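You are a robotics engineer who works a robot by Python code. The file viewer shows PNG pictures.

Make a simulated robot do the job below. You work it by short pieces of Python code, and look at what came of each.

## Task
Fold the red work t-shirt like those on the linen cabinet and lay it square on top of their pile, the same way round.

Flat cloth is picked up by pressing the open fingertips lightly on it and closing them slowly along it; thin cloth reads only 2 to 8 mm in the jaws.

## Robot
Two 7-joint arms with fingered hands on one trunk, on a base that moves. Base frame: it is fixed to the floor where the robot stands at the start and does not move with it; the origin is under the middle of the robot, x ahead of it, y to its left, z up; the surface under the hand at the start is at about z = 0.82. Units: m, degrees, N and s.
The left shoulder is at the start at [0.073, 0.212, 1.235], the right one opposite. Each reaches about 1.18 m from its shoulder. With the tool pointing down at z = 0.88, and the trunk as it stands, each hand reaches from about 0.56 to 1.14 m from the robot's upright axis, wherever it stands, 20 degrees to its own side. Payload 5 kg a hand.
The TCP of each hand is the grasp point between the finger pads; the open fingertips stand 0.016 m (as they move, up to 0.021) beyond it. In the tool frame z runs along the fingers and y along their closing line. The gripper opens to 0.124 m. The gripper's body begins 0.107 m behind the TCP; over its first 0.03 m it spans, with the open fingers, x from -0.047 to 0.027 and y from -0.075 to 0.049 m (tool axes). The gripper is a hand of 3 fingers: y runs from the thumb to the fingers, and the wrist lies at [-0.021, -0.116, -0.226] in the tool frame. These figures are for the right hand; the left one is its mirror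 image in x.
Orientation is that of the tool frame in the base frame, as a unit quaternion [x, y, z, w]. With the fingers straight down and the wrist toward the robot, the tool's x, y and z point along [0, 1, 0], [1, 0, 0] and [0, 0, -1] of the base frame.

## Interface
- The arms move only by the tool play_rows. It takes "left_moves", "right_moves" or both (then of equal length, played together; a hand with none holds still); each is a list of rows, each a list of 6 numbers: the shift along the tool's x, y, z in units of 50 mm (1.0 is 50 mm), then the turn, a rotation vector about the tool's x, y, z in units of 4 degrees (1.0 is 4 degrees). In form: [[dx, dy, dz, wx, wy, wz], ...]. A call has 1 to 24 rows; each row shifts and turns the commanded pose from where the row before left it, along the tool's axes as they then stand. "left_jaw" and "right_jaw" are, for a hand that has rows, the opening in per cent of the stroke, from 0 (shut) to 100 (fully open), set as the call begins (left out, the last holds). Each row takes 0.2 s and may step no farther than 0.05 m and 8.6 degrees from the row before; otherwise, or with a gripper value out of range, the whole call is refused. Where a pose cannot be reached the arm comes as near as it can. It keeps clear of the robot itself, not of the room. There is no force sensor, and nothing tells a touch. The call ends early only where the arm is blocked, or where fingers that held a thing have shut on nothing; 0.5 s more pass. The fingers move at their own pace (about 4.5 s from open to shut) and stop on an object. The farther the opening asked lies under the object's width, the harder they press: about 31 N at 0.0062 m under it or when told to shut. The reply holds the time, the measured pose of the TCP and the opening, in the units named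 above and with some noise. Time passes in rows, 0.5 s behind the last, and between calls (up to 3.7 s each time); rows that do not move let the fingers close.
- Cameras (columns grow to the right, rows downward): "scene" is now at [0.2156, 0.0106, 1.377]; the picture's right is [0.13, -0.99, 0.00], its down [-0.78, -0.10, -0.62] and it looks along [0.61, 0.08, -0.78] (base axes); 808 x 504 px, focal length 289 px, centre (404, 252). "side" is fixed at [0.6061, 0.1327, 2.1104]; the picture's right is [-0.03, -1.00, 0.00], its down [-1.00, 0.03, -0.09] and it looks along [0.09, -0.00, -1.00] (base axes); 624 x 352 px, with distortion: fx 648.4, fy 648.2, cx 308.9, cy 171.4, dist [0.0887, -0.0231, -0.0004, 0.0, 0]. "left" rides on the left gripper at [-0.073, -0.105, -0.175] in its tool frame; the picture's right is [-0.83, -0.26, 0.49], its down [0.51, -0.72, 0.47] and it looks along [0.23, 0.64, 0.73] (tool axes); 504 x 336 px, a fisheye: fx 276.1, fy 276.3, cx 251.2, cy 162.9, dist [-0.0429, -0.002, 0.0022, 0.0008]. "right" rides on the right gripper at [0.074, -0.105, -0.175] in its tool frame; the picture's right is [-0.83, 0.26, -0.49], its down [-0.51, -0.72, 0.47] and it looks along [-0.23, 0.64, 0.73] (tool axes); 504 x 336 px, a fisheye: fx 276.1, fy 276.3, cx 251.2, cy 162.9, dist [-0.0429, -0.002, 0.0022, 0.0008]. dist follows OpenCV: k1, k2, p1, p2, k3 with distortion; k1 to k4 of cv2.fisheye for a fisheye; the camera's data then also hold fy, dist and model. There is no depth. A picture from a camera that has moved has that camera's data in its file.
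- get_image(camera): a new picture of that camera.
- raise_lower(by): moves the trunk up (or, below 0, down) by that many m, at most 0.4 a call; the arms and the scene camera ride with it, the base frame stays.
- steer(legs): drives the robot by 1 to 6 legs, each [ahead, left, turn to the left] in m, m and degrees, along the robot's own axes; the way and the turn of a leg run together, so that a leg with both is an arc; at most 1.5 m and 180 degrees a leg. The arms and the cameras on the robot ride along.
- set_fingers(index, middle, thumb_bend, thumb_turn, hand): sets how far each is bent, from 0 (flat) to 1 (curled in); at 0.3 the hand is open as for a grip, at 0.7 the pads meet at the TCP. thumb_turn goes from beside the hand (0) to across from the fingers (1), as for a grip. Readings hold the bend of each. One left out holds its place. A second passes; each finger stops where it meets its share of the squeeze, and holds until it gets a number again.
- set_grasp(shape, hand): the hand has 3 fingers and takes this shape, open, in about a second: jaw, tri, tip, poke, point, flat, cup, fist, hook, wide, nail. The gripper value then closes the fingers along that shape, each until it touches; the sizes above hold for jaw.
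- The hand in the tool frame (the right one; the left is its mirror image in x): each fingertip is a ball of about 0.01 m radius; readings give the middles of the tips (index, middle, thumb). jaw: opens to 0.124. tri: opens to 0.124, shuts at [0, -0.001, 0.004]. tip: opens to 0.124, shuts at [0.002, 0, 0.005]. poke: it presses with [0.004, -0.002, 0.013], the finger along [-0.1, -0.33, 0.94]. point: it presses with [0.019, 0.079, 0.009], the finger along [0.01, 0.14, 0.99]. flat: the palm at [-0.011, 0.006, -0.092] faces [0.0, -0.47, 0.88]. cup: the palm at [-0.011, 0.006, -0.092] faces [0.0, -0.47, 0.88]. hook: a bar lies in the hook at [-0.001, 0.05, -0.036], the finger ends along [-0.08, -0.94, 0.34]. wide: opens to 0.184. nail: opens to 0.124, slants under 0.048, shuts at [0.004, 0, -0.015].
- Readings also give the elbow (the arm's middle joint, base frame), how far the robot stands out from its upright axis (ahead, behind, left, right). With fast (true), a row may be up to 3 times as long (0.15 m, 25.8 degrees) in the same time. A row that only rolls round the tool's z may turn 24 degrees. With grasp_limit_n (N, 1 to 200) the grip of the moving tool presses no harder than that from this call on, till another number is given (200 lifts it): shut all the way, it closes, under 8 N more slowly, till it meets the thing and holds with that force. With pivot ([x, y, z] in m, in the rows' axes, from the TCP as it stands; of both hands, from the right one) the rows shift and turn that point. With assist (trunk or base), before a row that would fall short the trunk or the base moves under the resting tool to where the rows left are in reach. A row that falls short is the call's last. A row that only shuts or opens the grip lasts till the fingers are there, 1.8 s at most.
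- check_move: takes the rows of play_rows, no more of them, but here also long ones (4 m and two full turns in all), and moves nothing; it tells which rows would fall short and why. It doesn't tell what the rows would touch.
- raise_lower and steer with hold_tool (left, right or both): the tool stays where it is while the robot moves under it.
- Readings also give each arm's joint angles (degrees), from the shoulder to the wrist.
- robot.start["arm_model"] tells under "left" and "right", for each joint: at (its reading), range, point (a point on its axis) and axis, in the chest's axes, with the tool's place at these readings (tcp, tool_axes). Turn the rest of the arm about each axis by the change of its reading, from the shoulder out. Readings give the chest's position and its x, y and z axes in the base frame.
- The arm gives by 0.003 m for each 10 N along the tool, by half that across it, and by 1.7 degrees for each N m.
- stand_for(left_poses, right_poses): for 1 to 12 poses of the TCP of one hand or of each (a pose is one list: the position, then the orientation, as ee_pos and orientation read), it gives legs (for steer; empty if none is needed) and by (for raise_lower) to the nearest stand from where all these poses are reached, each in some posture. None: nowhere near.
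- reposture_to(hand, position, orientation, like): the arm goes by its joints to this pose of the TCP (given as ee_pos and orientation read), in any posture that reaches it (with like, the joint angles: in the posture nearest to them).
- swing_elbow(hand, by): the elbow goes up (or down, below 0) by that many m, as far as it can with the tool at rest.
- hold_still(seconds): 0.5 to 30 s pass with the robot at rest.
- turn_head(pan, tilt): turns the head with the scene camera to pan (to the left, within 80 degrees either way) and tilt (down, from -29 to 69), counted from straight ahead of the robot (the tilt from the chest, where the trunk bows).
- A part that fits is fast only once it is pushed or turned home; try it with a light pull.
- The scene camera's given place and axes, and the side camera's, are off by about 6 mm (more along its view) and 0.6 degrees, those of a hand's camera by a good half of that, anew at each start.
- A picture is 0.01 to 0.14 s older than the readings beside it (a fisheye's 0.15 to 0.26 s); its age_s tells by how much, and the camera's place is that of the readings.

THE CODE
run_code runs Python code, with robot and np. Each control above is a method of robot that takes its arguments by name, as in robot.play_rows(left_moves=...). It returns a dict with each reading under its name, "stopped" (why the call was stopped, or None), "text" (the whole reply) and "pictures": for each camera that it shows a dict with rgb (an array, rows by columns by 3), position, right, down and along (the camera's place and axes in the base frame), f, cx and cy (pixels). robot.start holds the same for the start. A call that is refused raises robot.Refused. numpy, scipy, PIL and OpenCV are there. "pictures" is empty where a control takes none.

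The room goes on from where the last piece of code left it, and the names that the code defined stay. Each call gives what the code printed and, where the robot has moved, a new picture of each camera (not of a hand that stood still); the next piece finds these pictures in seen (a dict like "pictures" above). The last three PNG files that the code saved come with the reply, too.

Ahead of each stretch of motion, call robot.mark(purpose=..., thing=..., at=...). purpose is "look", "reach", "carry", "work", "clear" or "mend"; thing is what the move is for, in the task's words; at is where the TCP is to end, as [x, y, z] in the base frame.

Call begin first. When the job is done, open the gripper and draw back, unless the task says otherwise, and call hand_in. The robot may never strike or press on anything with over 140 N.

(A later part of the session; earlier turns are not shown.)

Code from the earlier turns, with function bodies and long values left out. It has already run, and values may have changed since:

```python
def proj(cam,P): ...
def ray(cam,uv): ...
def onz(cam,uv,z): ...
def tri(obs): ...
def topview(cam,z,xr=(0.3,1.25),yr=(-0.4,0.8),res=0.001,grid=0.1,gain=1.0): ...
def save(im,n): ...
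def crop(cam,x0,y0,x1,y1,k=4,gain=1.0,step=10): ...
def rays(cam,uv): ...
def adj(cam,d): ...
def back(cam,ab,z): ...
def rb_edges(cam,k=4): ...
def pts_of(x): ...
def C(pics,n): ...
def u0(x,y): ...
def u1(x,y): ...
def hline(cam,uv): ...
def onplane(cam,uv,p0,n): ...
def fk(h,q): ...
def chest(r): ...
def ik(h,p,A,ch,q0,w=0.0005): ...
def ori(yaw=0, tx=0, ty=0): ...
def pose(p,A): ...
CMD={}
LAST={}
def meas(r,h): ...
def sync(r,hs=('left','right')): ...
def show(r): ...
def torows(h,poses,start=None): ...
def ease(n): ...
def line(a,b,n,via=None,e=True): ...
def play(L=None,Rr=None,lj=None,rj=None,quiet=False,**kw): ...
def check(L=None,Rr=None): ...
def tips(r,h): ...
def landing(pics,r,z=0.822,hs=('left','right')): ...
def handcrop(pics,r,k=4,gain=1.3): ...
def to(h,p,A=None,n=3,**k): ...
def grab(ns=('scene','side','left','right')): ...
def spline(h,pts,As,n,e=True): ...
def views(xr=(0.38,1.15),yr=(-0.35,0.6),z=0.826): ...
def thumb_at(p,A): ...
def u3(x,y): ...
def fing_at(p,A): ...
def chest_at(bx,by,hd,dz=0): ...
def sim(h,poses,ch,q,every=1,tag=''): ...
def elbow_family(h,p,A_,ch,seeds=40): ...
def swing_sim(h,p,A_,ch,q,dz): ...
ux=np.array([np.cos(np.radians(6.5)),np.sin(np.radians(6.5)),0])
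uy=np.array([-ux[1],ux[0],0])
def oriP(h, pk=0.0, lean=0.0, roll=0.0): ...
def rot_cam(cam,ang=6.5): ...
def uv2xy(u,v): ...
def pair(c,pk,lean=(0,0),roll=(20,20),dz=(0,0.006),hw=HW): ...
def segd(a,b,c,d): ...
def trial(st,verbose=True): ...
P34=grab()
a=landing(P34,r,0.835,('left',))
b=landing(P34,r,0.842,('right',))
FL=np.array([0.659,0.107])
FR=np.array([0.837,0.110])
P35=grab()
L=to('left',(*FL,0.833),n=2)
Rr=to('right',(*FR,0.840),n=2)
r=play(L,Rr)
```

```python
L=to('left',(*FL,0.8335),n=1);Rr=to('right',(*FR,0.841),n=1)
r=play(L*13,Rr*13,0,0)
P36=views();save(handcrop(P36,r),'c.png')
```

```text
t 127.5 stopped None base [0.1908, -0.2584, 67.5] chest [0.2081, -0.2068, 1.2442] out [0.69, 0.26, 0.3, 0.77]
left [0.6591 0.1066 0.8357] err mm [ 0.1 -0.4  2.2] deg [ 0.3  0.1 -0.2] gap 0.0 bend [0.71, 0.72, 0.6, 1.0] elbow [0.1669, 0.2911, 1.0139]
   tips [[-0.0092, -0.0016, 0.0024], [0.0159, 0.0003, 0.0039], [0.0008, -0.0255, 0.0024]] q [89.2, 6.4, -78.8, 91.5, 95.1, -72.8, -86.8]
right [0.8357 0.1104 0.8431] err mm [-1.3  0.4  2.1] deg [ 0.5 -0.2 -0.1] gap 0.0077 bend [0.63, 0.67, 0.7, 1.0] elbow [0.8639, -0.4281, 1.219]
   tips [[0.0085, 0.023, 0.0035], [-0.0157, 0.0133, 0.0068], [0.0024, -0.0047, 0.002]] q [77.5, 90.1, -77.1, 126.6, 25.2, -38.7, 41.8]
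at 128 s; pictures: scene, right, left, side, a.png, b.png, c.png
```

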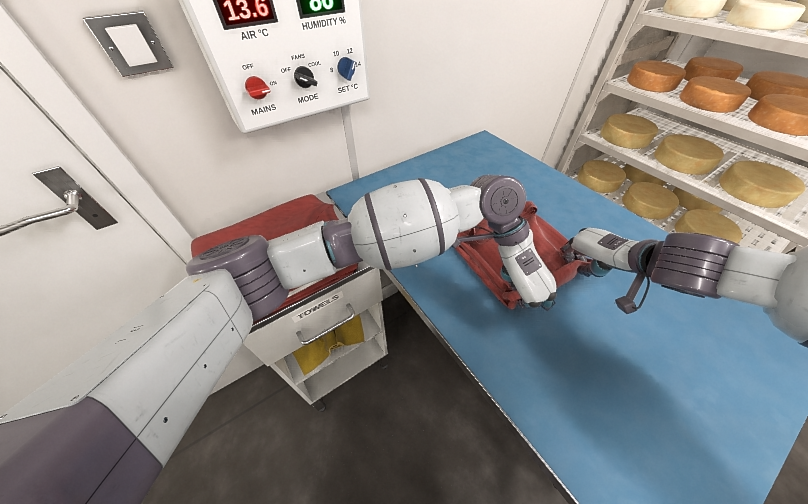

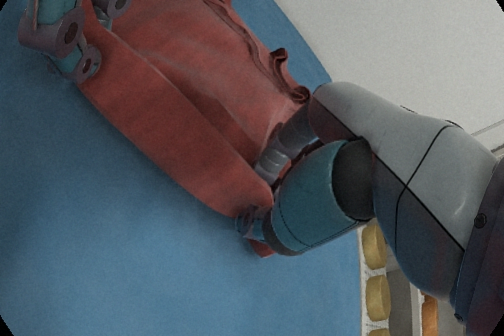

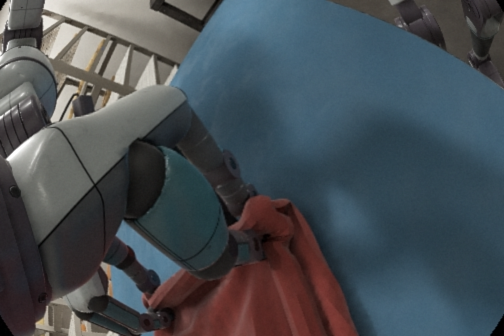

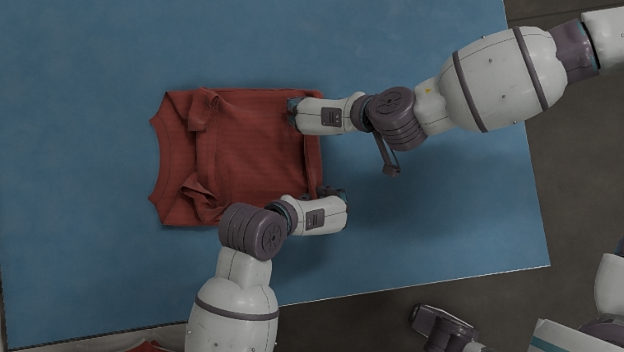

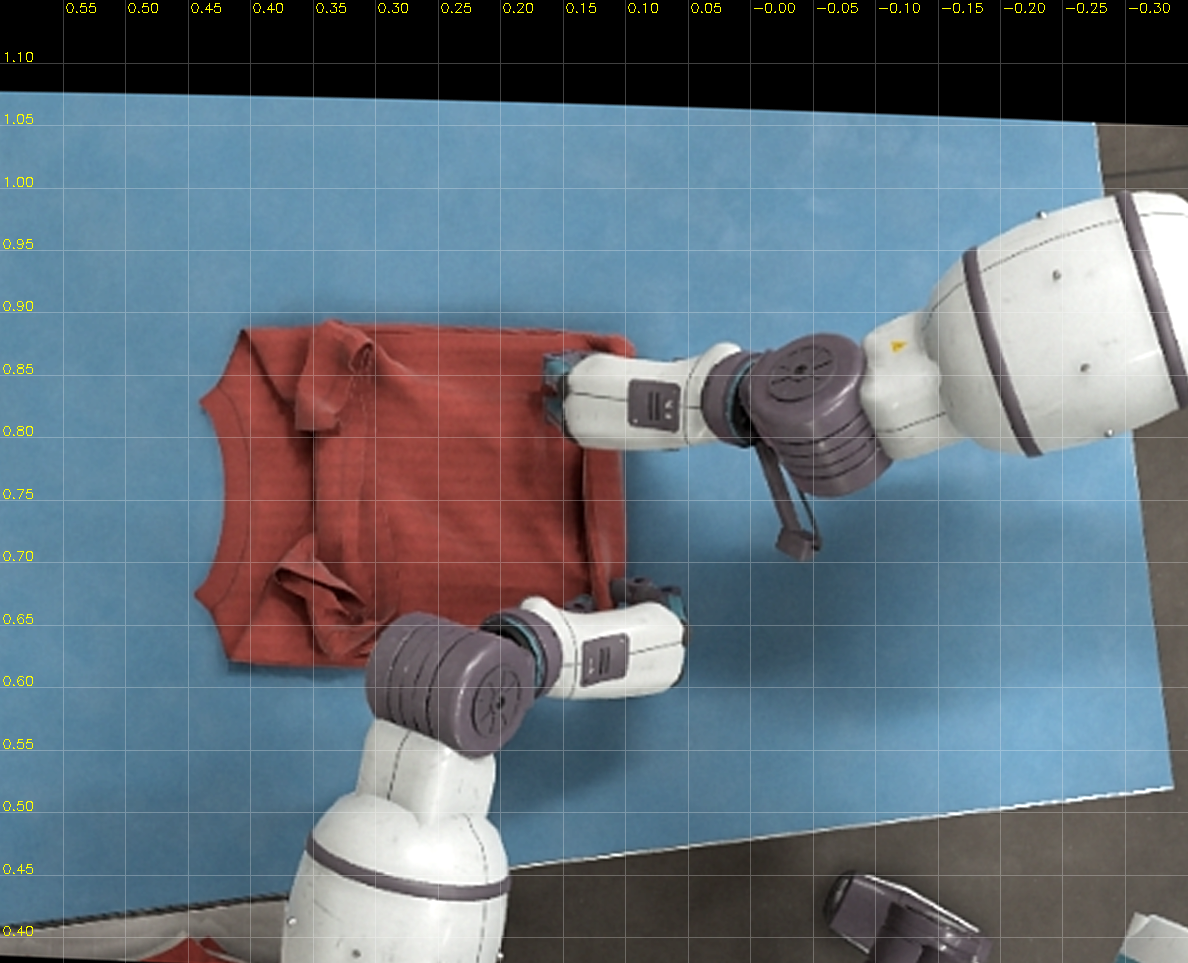

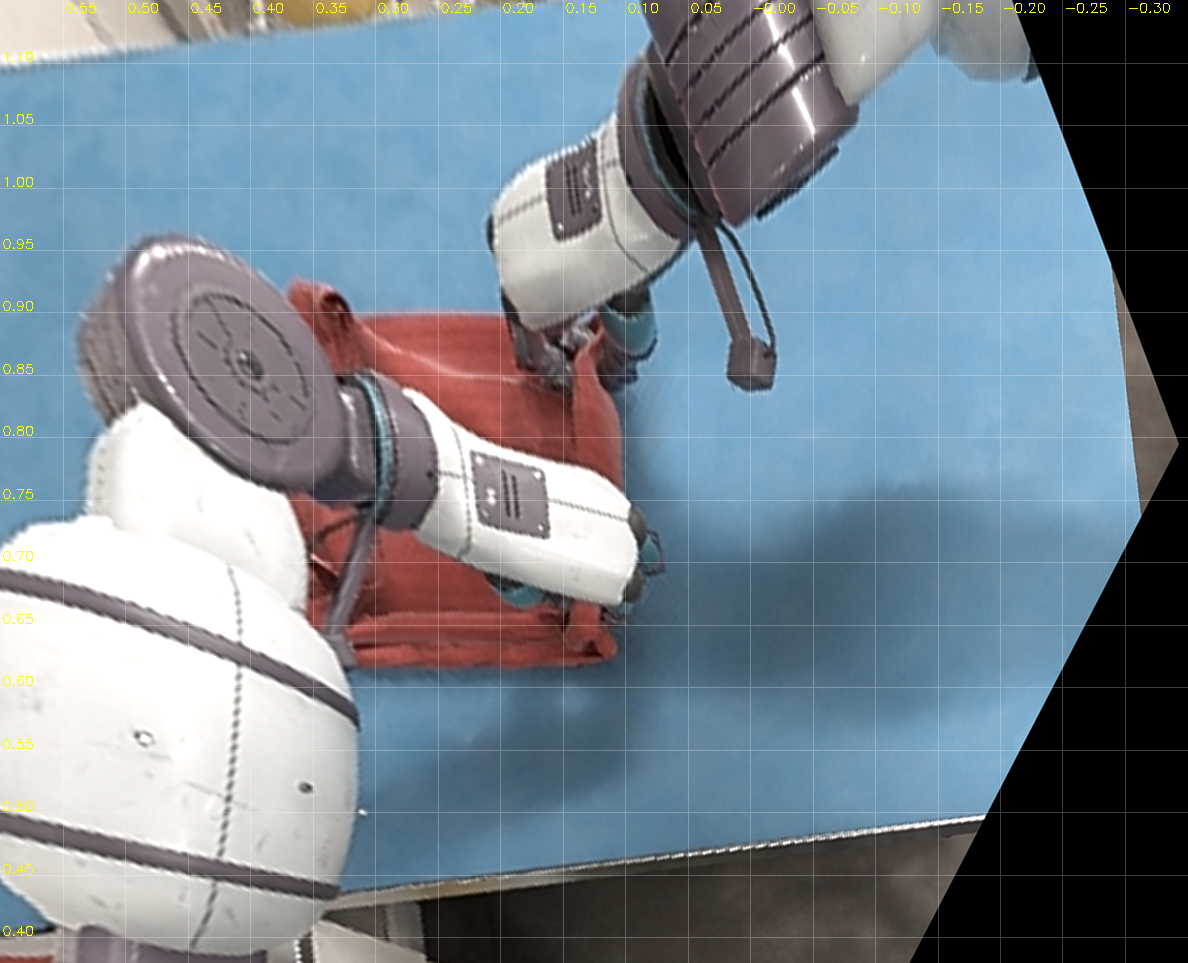

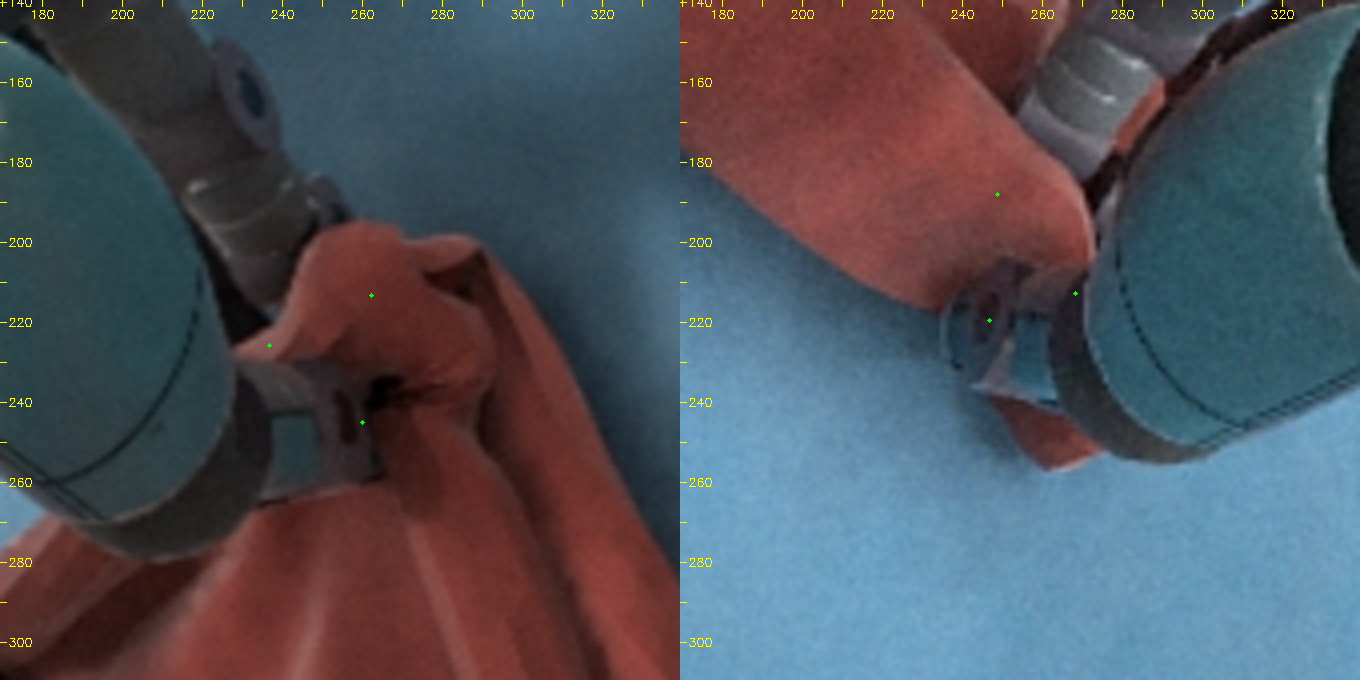

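```python
robot.mark(purpose='carry',thing='folded red t-shirt',at=[0.659,0.20,0.98])
L=line(CMD['left'],((0.658,0.20,0.98),oriP('left',0,0,20)),10,via=(0.659,0.12,0.90))
Rr=line(CMD['right'],((0.838,0.203,0.987),oriP('right',0,0,20)),10,via=(0.837,0.123,0.907))
r=play(L,Rr)
P37=grab();save(crop(P37['scene'],380,90,700,340,4,1.2),'a.png');save(handcrop(P37,r),'c.png')
```

```text
t 130.8 stopped None base [0.1908, -0.2583, 67.5] chest [0.209, -0.2064, 1.244] out [0.76, 0.26, 0.32, 0.76]
left [0.6586 0.2005 0.9801] err mm [0.6 0.5 0.1] deg [-0.2  0.1 -0.2] gap 0.0 bend [0.71, 0.72, 0.61, 1.0] elbow [0.171, 0.325, 1.0951]
   tips [[-0.0092, -0.0016, 0.0024], [0.0159, 0.0003, 0.0039], [0.0008, -0.0255, 0.0024]] q [99.2, 7.4, -70.2, 86.2, 105.4, -83.1, -88.6]
right [0.8374 0.2029 0.9856] err mm [-0.6 -0.1 -1.4] deg [-0.  -0.1  0.1] gap 0.0053 bend [0.64, 0.67, 0.7, 1.0] elbow [0.884, -0.3441, 1.1959]
   tips [[0.01, 0.022, 0.003], [-0.0163, 0.0118, 0.0065], [0.0031, -0.0033, 0.0023]] q [92.6, 79.3, -66.5, 121.2, 55.1, -62.1, 18.6]
at 131 s; pictures: scene, right, left, side, a.png, c.png
```

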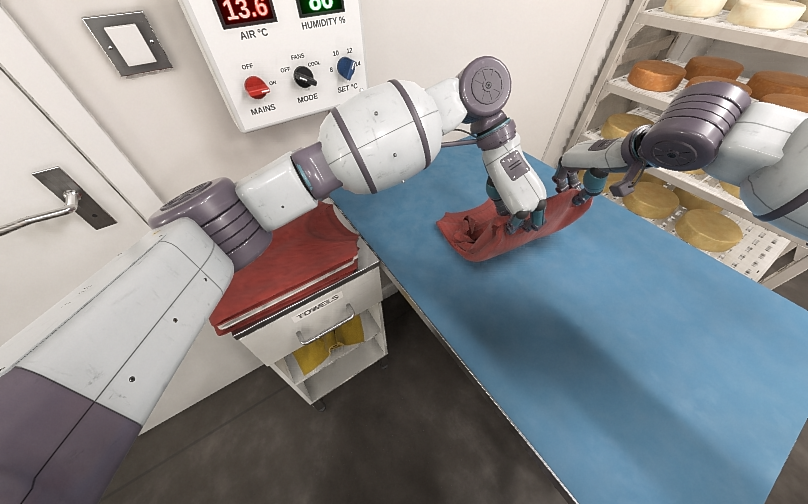

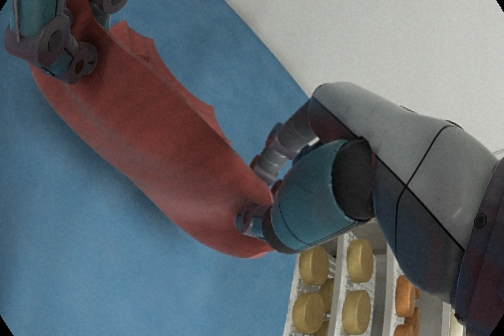

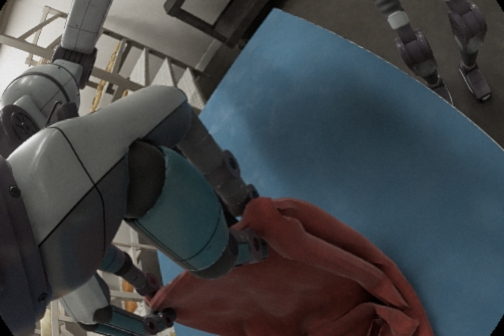

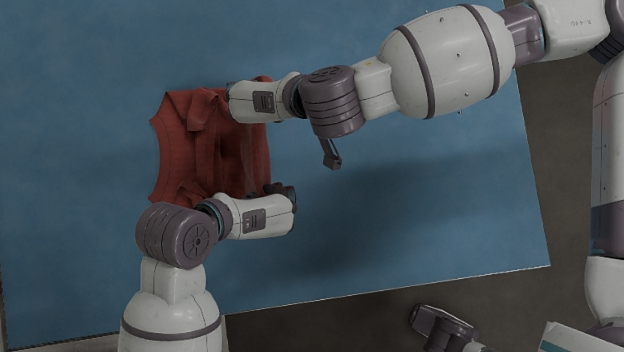

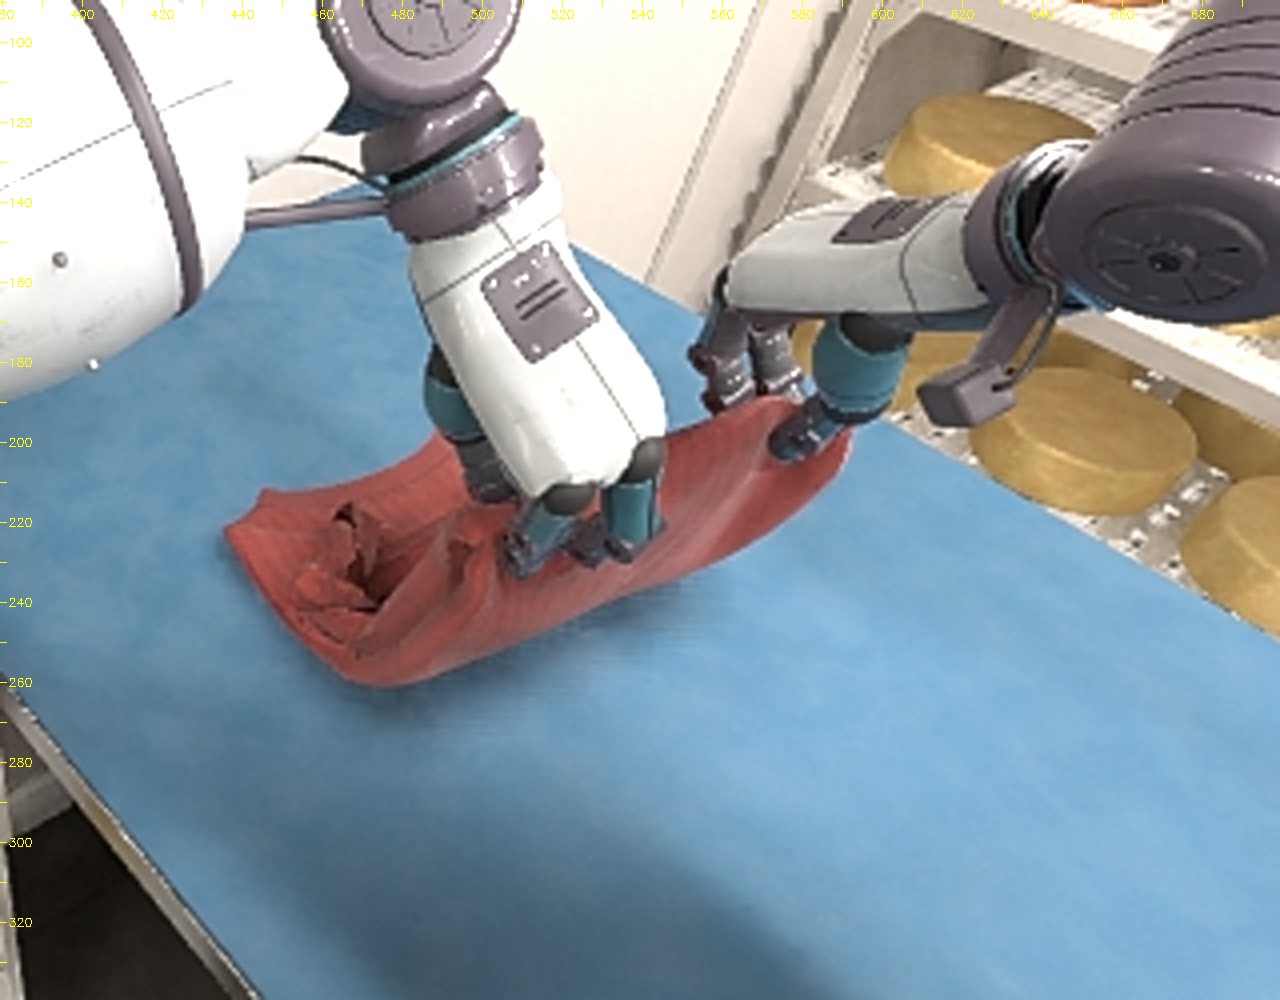

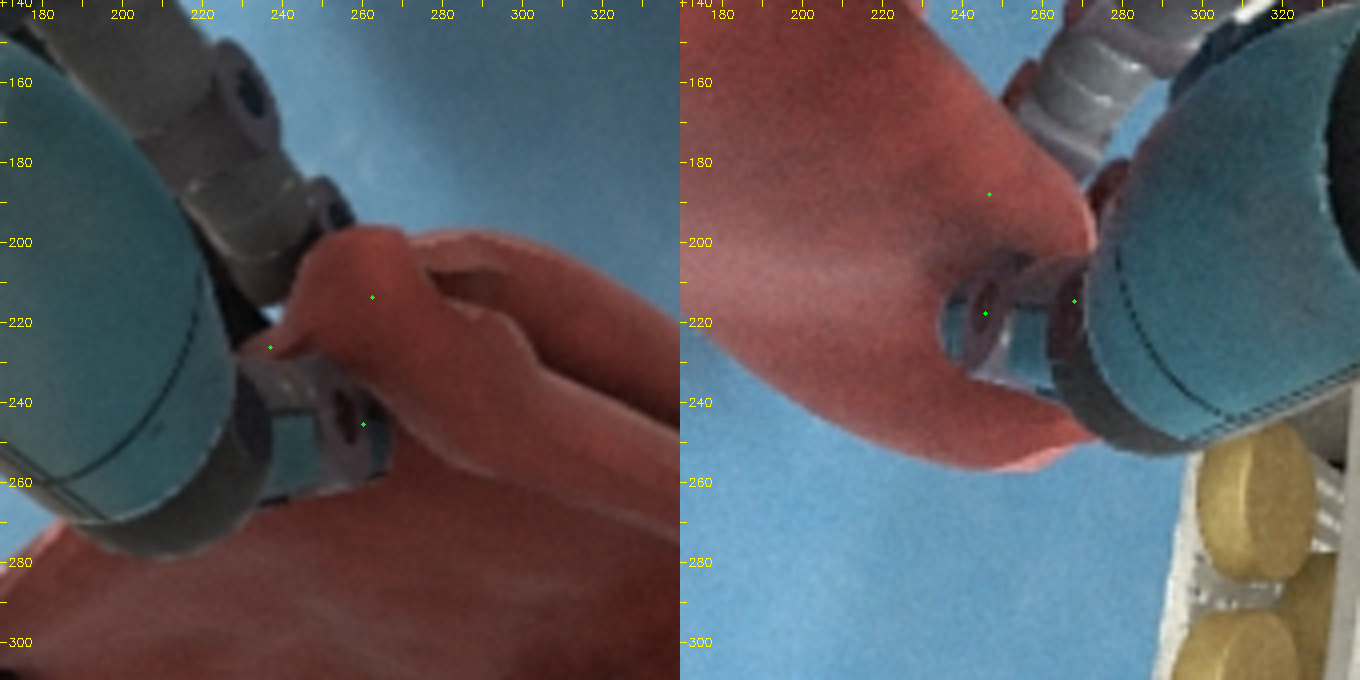

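```python
def pair2(c,pk,lean=(0,0),roll=(20,20)):
    a,b=pair(c,pk,lean,roll,dz=(0,0.007),hw=0.090)
    t=np.array([-np.sin(np.radians(pk)),np.cos(np.radians(pk)),0])
    return (a[0]-0.0015*t,a[1]),(b[0]+0.0015*t,b[1])
def pairpath(ks,n,e=True):
    ps=[pair2(*k) for k in ks]
    return spline('left',[p[0][0] for p in ps],[p[0][1] for p in ps],n,e),spline('right',[p[1][0] for p in ps],[p[1][1] for p in ps],n,e)
robot.mark(purpose='carry',thing='folded red t-shirt',at=[0.675,0.375,1.225])
L,Rr=pairpath([((0.75,0.285,1.085),0,(0,0),(20,20)),((0.752,0.36,1.175),1,(0,0),(21,21)),((0.762,0.40,1.225),14,(0,0),(23,23))],16)
check(L,Rr)
r=play(L,Rr)
P38=grab();save(crop(P38['scene'],330,0,650,300,4,1.2),'a.png')
```

```text
every row is in reach
left fingertips at the last pose, as now bent (base frame): [[0.669, 0.376, 1.219], [0.692, 0.381, 1.227], [0.672, 0.401, 1.222]]
right fingertips at the last pose, as now bent (base frame): [[0.836, 0.443, 1.226], [0.862, 0.439, 1.232], [0.847, 0.42, 1.229]]
t 135.0 stopped None base [0.1908, -0.2584, 67.5] chest [0.2089, -0.2066, 1.2436] out [0.94, 0.26, 0.31, 0.65]
left [0.676  0.3769 1.2243] err mm [ 1.   0.1 -0.7] deg [-0.1  0.3 -0.1] gap 0.0 bend [0.71, 0.72, 0.62, 1.0] elbow [0.2031, 0.334, 1.259]
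   tips [[-0.0088, -0.0015, 0.004], [0.0164, 0.0009, 0.004], [0.0029, -0.0243, 0.0039]] q [118.4, 4.0, -60.5, 59.5, 112.1, -92.9, -89.1]
right [0.8476 0.4236 1.2319] err mm [-1.4  0.4 -0.1] deg [ 0.1 -0.2 -0.1] gap 0.0038 bend [0.63, 0.67, 0.7, 1.0] elbow [0.8571, -0.0951, 1.2411]
   tips [[0.0082, 0.0226, 0.0037], [-0.0163, 0.0118, 0.0065], [0.004, -0.0021, 0.0017]] q [115.6, 49.4, -60.2, 85.8, 68.4, -78.9, -12.0]
at 135 s; pictures: scene, right, left, side, a.png
```

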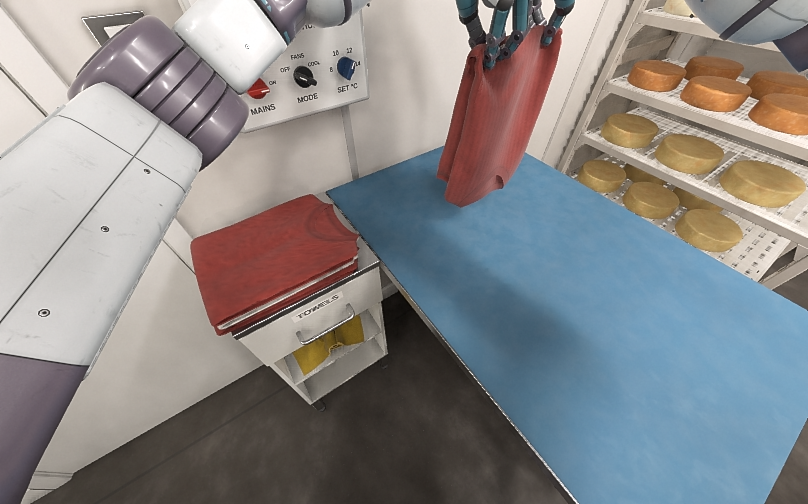

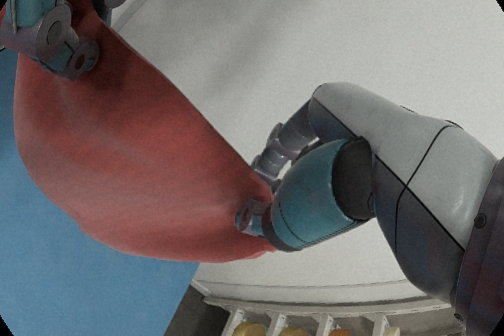

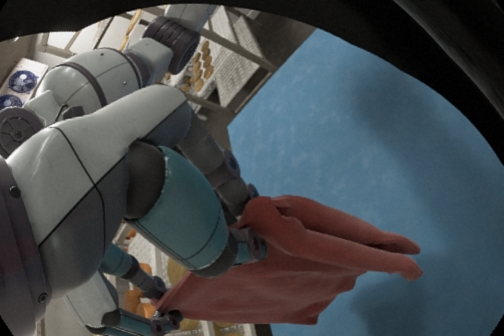

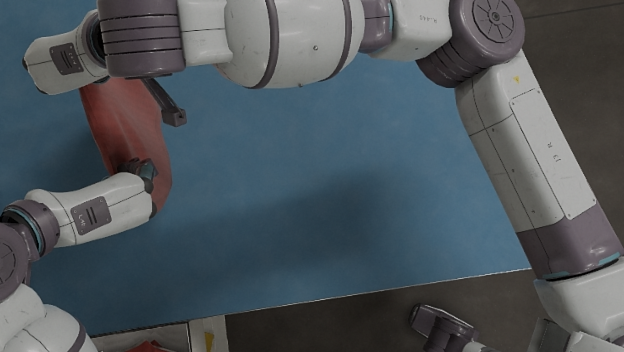

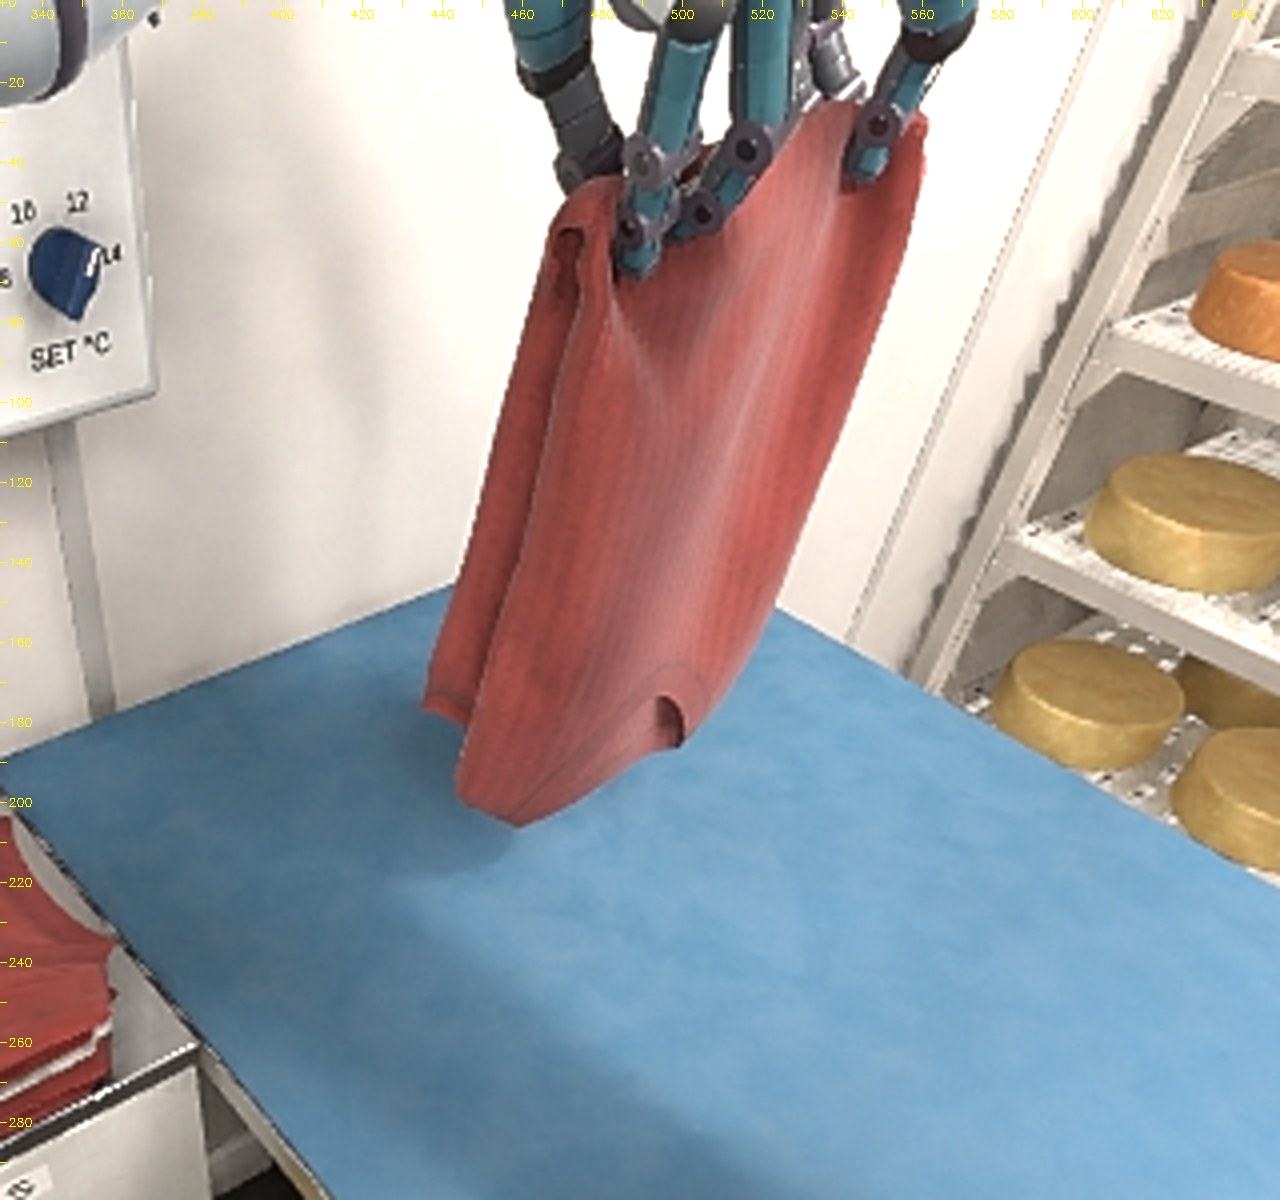

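```python
s38=C(P38,'scene')
for n,uv in [('tip near',(459,206)),('tip far',(499.5,186))]:
    d=ray(s38,uv)
    for x in ((0.69,) if 'near' in n else (0.84,)):
        print(n,s38['position']+d*(x-s38['position'][0])/d[0])
save(topview(rot_cam(s38),0.866,xr=(0.03,0.55),yr=(0.25,0.70),res=0.0005,gain=1.5,grid=0.05),'a.png')
save(crop(P38['left'],200,160,460,336,4,1.6),'b.png')
K1=[((0.80,0.425,1.228),43,(0,0),(26,26)),((0.83,0.455,1.226),70,(0,0),(28,28))]
K2=[((0.775,0.478,1.178),74,(-2,-2),(29,29)),((0.705,0.50,1.10),80,(-5,-5),(30,30)),((0.625,0.518,1.015),87,(-8,-8),(30,30)),((*uv2xy(0.575,0.468),0.95),94,(-10,-10),(30,30))]
K3=[((*uv2xy(0.45,0.472),0.94),96.5,(-10,-10),(30,30)),((*uv2xy(0.32,0.472),0.935),96.5,(-10,-10),(30,30)),((*uv2xy(0.19,0.472),0.925),96.5,(-10,-10),(30,30)),((*uv2xy(0.11,0.472),0.90),96.5,(-10,-10),(28,28))]
r=LAST['r'];ch2=chest(r);qL,qR=r['left_joint angles'],r['right_joint angles']
for k in K1+K2+K3:
    a,b=pair2(*k);qL,eL,pL=ik('left',*a,ch2,qL);qR,eR,pR=ik('right',*b,ch2,qR)
    print(np.round(k[0],2),'L',qL.round(0),round(eL,3),pL[3].round(2),'| R',qR.round(0),round(eR,3),pR[3].round(2),'wrist uvz',round(pR[5]@ux,2),round(pR[5]@uy,2),round(pR[5][2],2),'d %.2f'%segd(pL[3],pL[5],pR[3],pR[5]))
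ps=[pair2(*k) for k in K1+K2+K3]
check([p[0] for p in ps],[p[1] for p in ps])
```

```text
tip near [0.69       0.40942704 0.86525557]
tip far [0.84       0.42240537 0.87108924]
[0.8  0.42 1.23] L [120.   5. -66.  71.  98. -72. -58.] 0.0 [0.19 0.34 1.27] | R [116.  42. -57.  66.  86. -76. -53.] 0.0 [ 0.83 -0.04  1.24] wrist uvz 0.92 0.25 1.45 d 0.29
[0.83 0.46 1.23] L [125.  -0. -75.  68.  80. -63. -26.] 0.0 [0.24 0.31 1.31] | R [121.  29. -54.  38.  97. -87. -92.] 0.0 [0.77 0.04 1.28] wrist uvz 0.98 0.31 1.44 d 0.23
[0.78 0.48 1.18] L [122.   8. -78.  80.  74. -59. -17.] 0.0 [0.18 0.34 1.28] | R [116.  29. -55.  47.  97. -83. -90.] 0.0 [0.77 0.05 1.24] wrist uvz 0.92 0.35 1.4 d 0.24
[0.7 0.5 1.1] L [117.  17. -81.  92.  62. -55.  -5.] 0.0 [0.11 0.36 1.23] | R [109.  27. -57.  55.  95. -78. -91.] 0.0 [0.76 0.06 1.19] wrist uvz 0.85 0.39 1.32 d 0.24
[0.62 0.52 1.01] L [109.  25. -84. 101.  48. -52.   8.] 0.0 [0.03 0.37 1.18] | R [104.  23. -60.  59.  92. -74. -93.] 0.0 [0.73 0.08 1.15] wrist uvz 0.76 0.43 1.24 d 0.24
[0.52 0.53 0.95] L [102.  36. -84. 111.  36. -52.  17.] 0.0 [-0.06  0.35  1.13] | R [101.  17. -63.  62.  89. -70. -92.] 0.0 [0.69 0.1  1.11] wrist uvz 0.65 0.46 1.18 d 0.25
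[0.39 0.52 0.94] L [100.  50. -84. 122.  34. -51.  19.] 0.0 [-0.18  0.32  1.13] | R [100.  12. -67.  69.  85. -67. -83.] 0.0 [0.65 0.12 1.1 ] wrist uvz 0.53 0.47 1.17 d 0.27
[0.26 0.51 0.94] L [ 98.  68. -85. 131.  35. -42.  15.] 0.0 [-0.3   0.24  1.16] | R [100.   5. -71.  72.  79. -64. -71.] 0.0 [0.59 0.15 1.1 ] wrist uvz 0.4 0.47 1.16 d 0.29
[0.14 0.49 0.92] L [ 96.  86. -87. 135.  41. -29.   5.] 0.0 [-0.39  0.13  1.21] | R [100.  -5. -74.  70.  73. -61. -62.] 0.0 [0.51 0.18 1.1 ] wrist uvz 0.27 0.47 1.15 d 0.29
[0.06 0.48 0.9 ] L [ 92.  95. -88. 133.  56. -18. -13.] 0.0 [-0.43  0.07  1.24] | R [ 99. -13. -77.  63.  71. -60. -59.] 0.0 [0.45 0.19 1.1 ] wrist uvz 0.19 0.47 1.13 d 0.29
every row is in reach
left fingertips at the last pose, as now bent (base frame): [[0.069, 0.387, 0.893], [0.067, 0.409, 0.905], [0.045, 0.394, 0.894]]
right fingertips at the last pose, as now bent (base frame): [[0.024, 0.563, 0.897], [0.029, 0.587, 0.906], [0.046, 0.568, 0.903]]
at 136 s; pictures: scene, side, a.png, b.png
```

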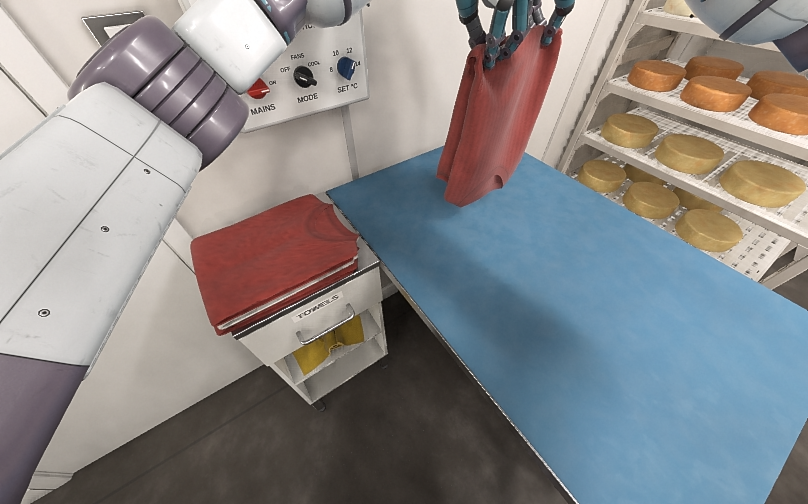

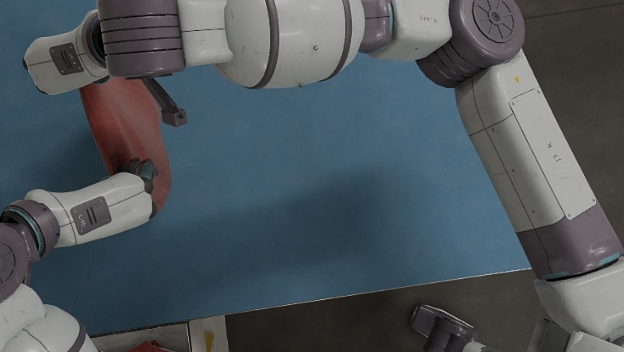

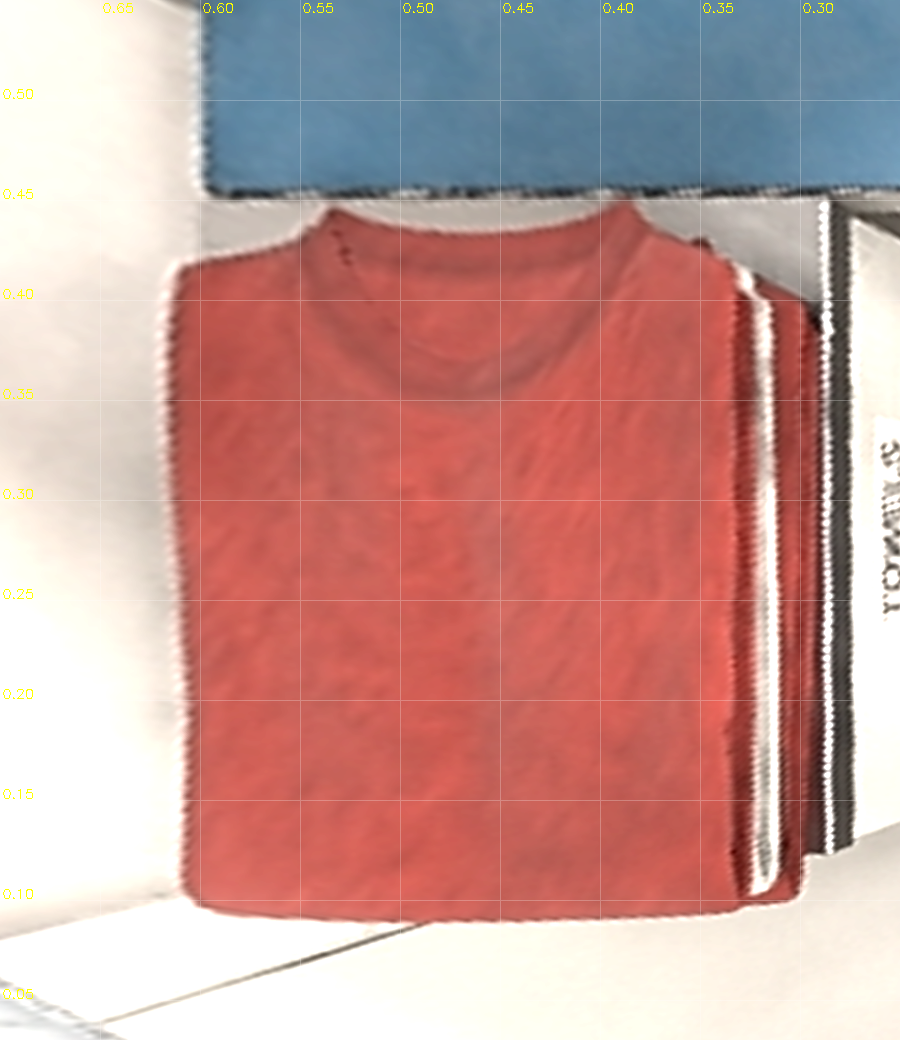

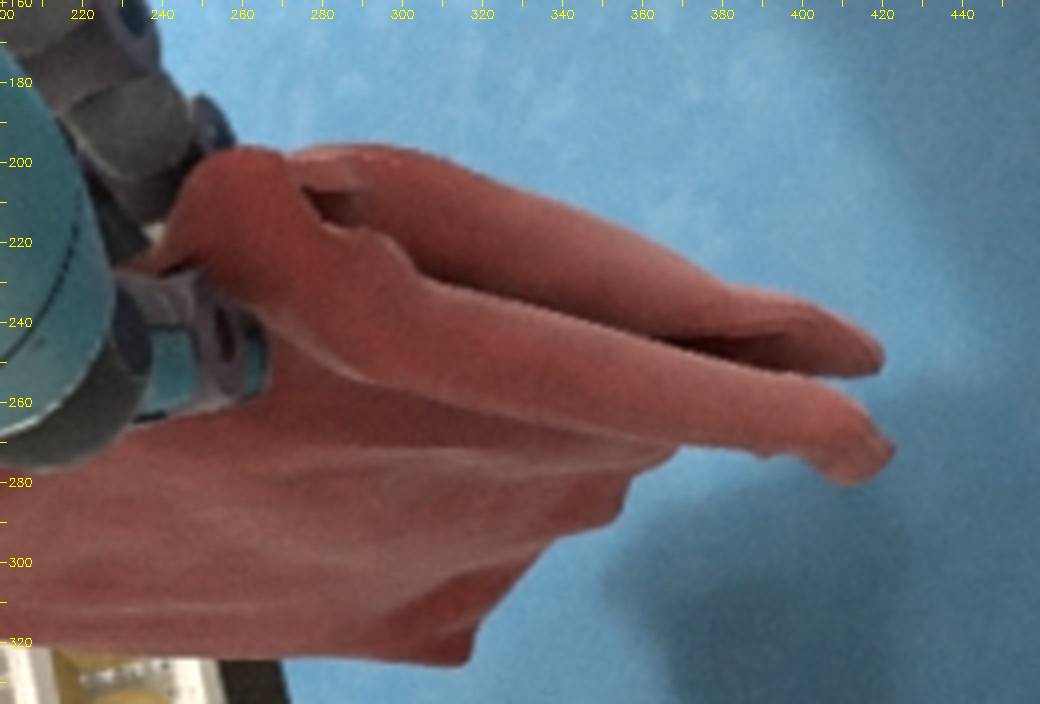

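```python
robot.mark(purpose='carry',thing='folded red t-shirt',at=[0.53,0.44,0.95])
K1=[((0.80,0.425,1.222),43,(0,0),(26,26)),((0.83,0.455,1.212),70,(0,0),(28,28))]
K2=[((0.775,0.478,1.168),74,(-2,-2),(29,29)),((0.705,0.50,1.095),80,(-5,-5),(30,30)),((0.625,0.518,1.012),87,(-8,-8),(30,30)),((*uv2xy(0.575,0.468),0.945),94,(-10,-10),(30,30))]
L,Rr=pairpath(K1,12)
keep=dict(CMD);CMD['left'],CMD['right']=L[-1],Rr[-1]
L2,R2=pairpath(K2,20);CMD.update(keep)
for h,p in (('left',L+L2),('right',Rr+R2)):
    t=np.array(torows(h,p));print(np.linalg.norm(t[:,:3],axis=1).max(),np.linalg.norm(t[:,3:],axis=1).max())
r=play(L,Rr,quiet=True)
if not r['stopped']: r=play(L2,R2)
def rviews(z=0.83,xr=(0.0,1.05),yr=(0.15,0.75)):
    P=grab()
    save(np.hstack([topview(rot_cam(C(P,'side')),z,xr=xr,yr=yr,res=0.001,gain=1.7,grid=0.05),topview(rot_cam(C(P,'scene')),z,xr=xr,yr=yr,res=0.001,gain=1.3,grid=0.05)]),'a.png')
    return P
P39=rviews();save(crop(P39['scene'],170,60,560,360,3,1.2),'b.png')
```

```text
0.55034219720695 1.5504406736805103
0.6242705925974349 1.5504406736805116
t 144.2 stopped None base [0.1907, -0.2584, 67.5] chest [0.2086, -0.2064, 1.2434] out [0.96, 0.26, 0.54, 0.42]
left [0.5267 0.4408 0.9451] err mm [0.6 0.4 0.1] deg [ 0.2 -0.1  0.1] gap 0.0 bend [0.71, 0.72, 0.62, 1.0] elbow [-0.0589, 0.35, 1.118]
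   tips [[-0.0086, -0.002, 0.0031], [0.0164, 0.0009, 0.004], [0.0048, -0.0239, 0.0026]] q [100.5, 35.7, -82.6, 110.6, 35.0, -52.8, 16.2]
right [0.5086 0.6196 0.9516] err mm [-2.  -0.2 -0.4] deg [0.3 0.  0.1] gap 0.0038 bend [0.62, 0.69, 0.7, 1.0] elbow [0.686, 0.101, 1.111]
   tips [[0.0074, 0.0245, 0.0046], [-0.0162, 0.0091, 0.0062], [0.0069, -0.0005, 0.0014]] q [100.3, 17.1, -63.5, 62.4, 88.8, -69.5, -92.4]
at 145 s; pictures: scene, right, left, side, a.png, b.png
```

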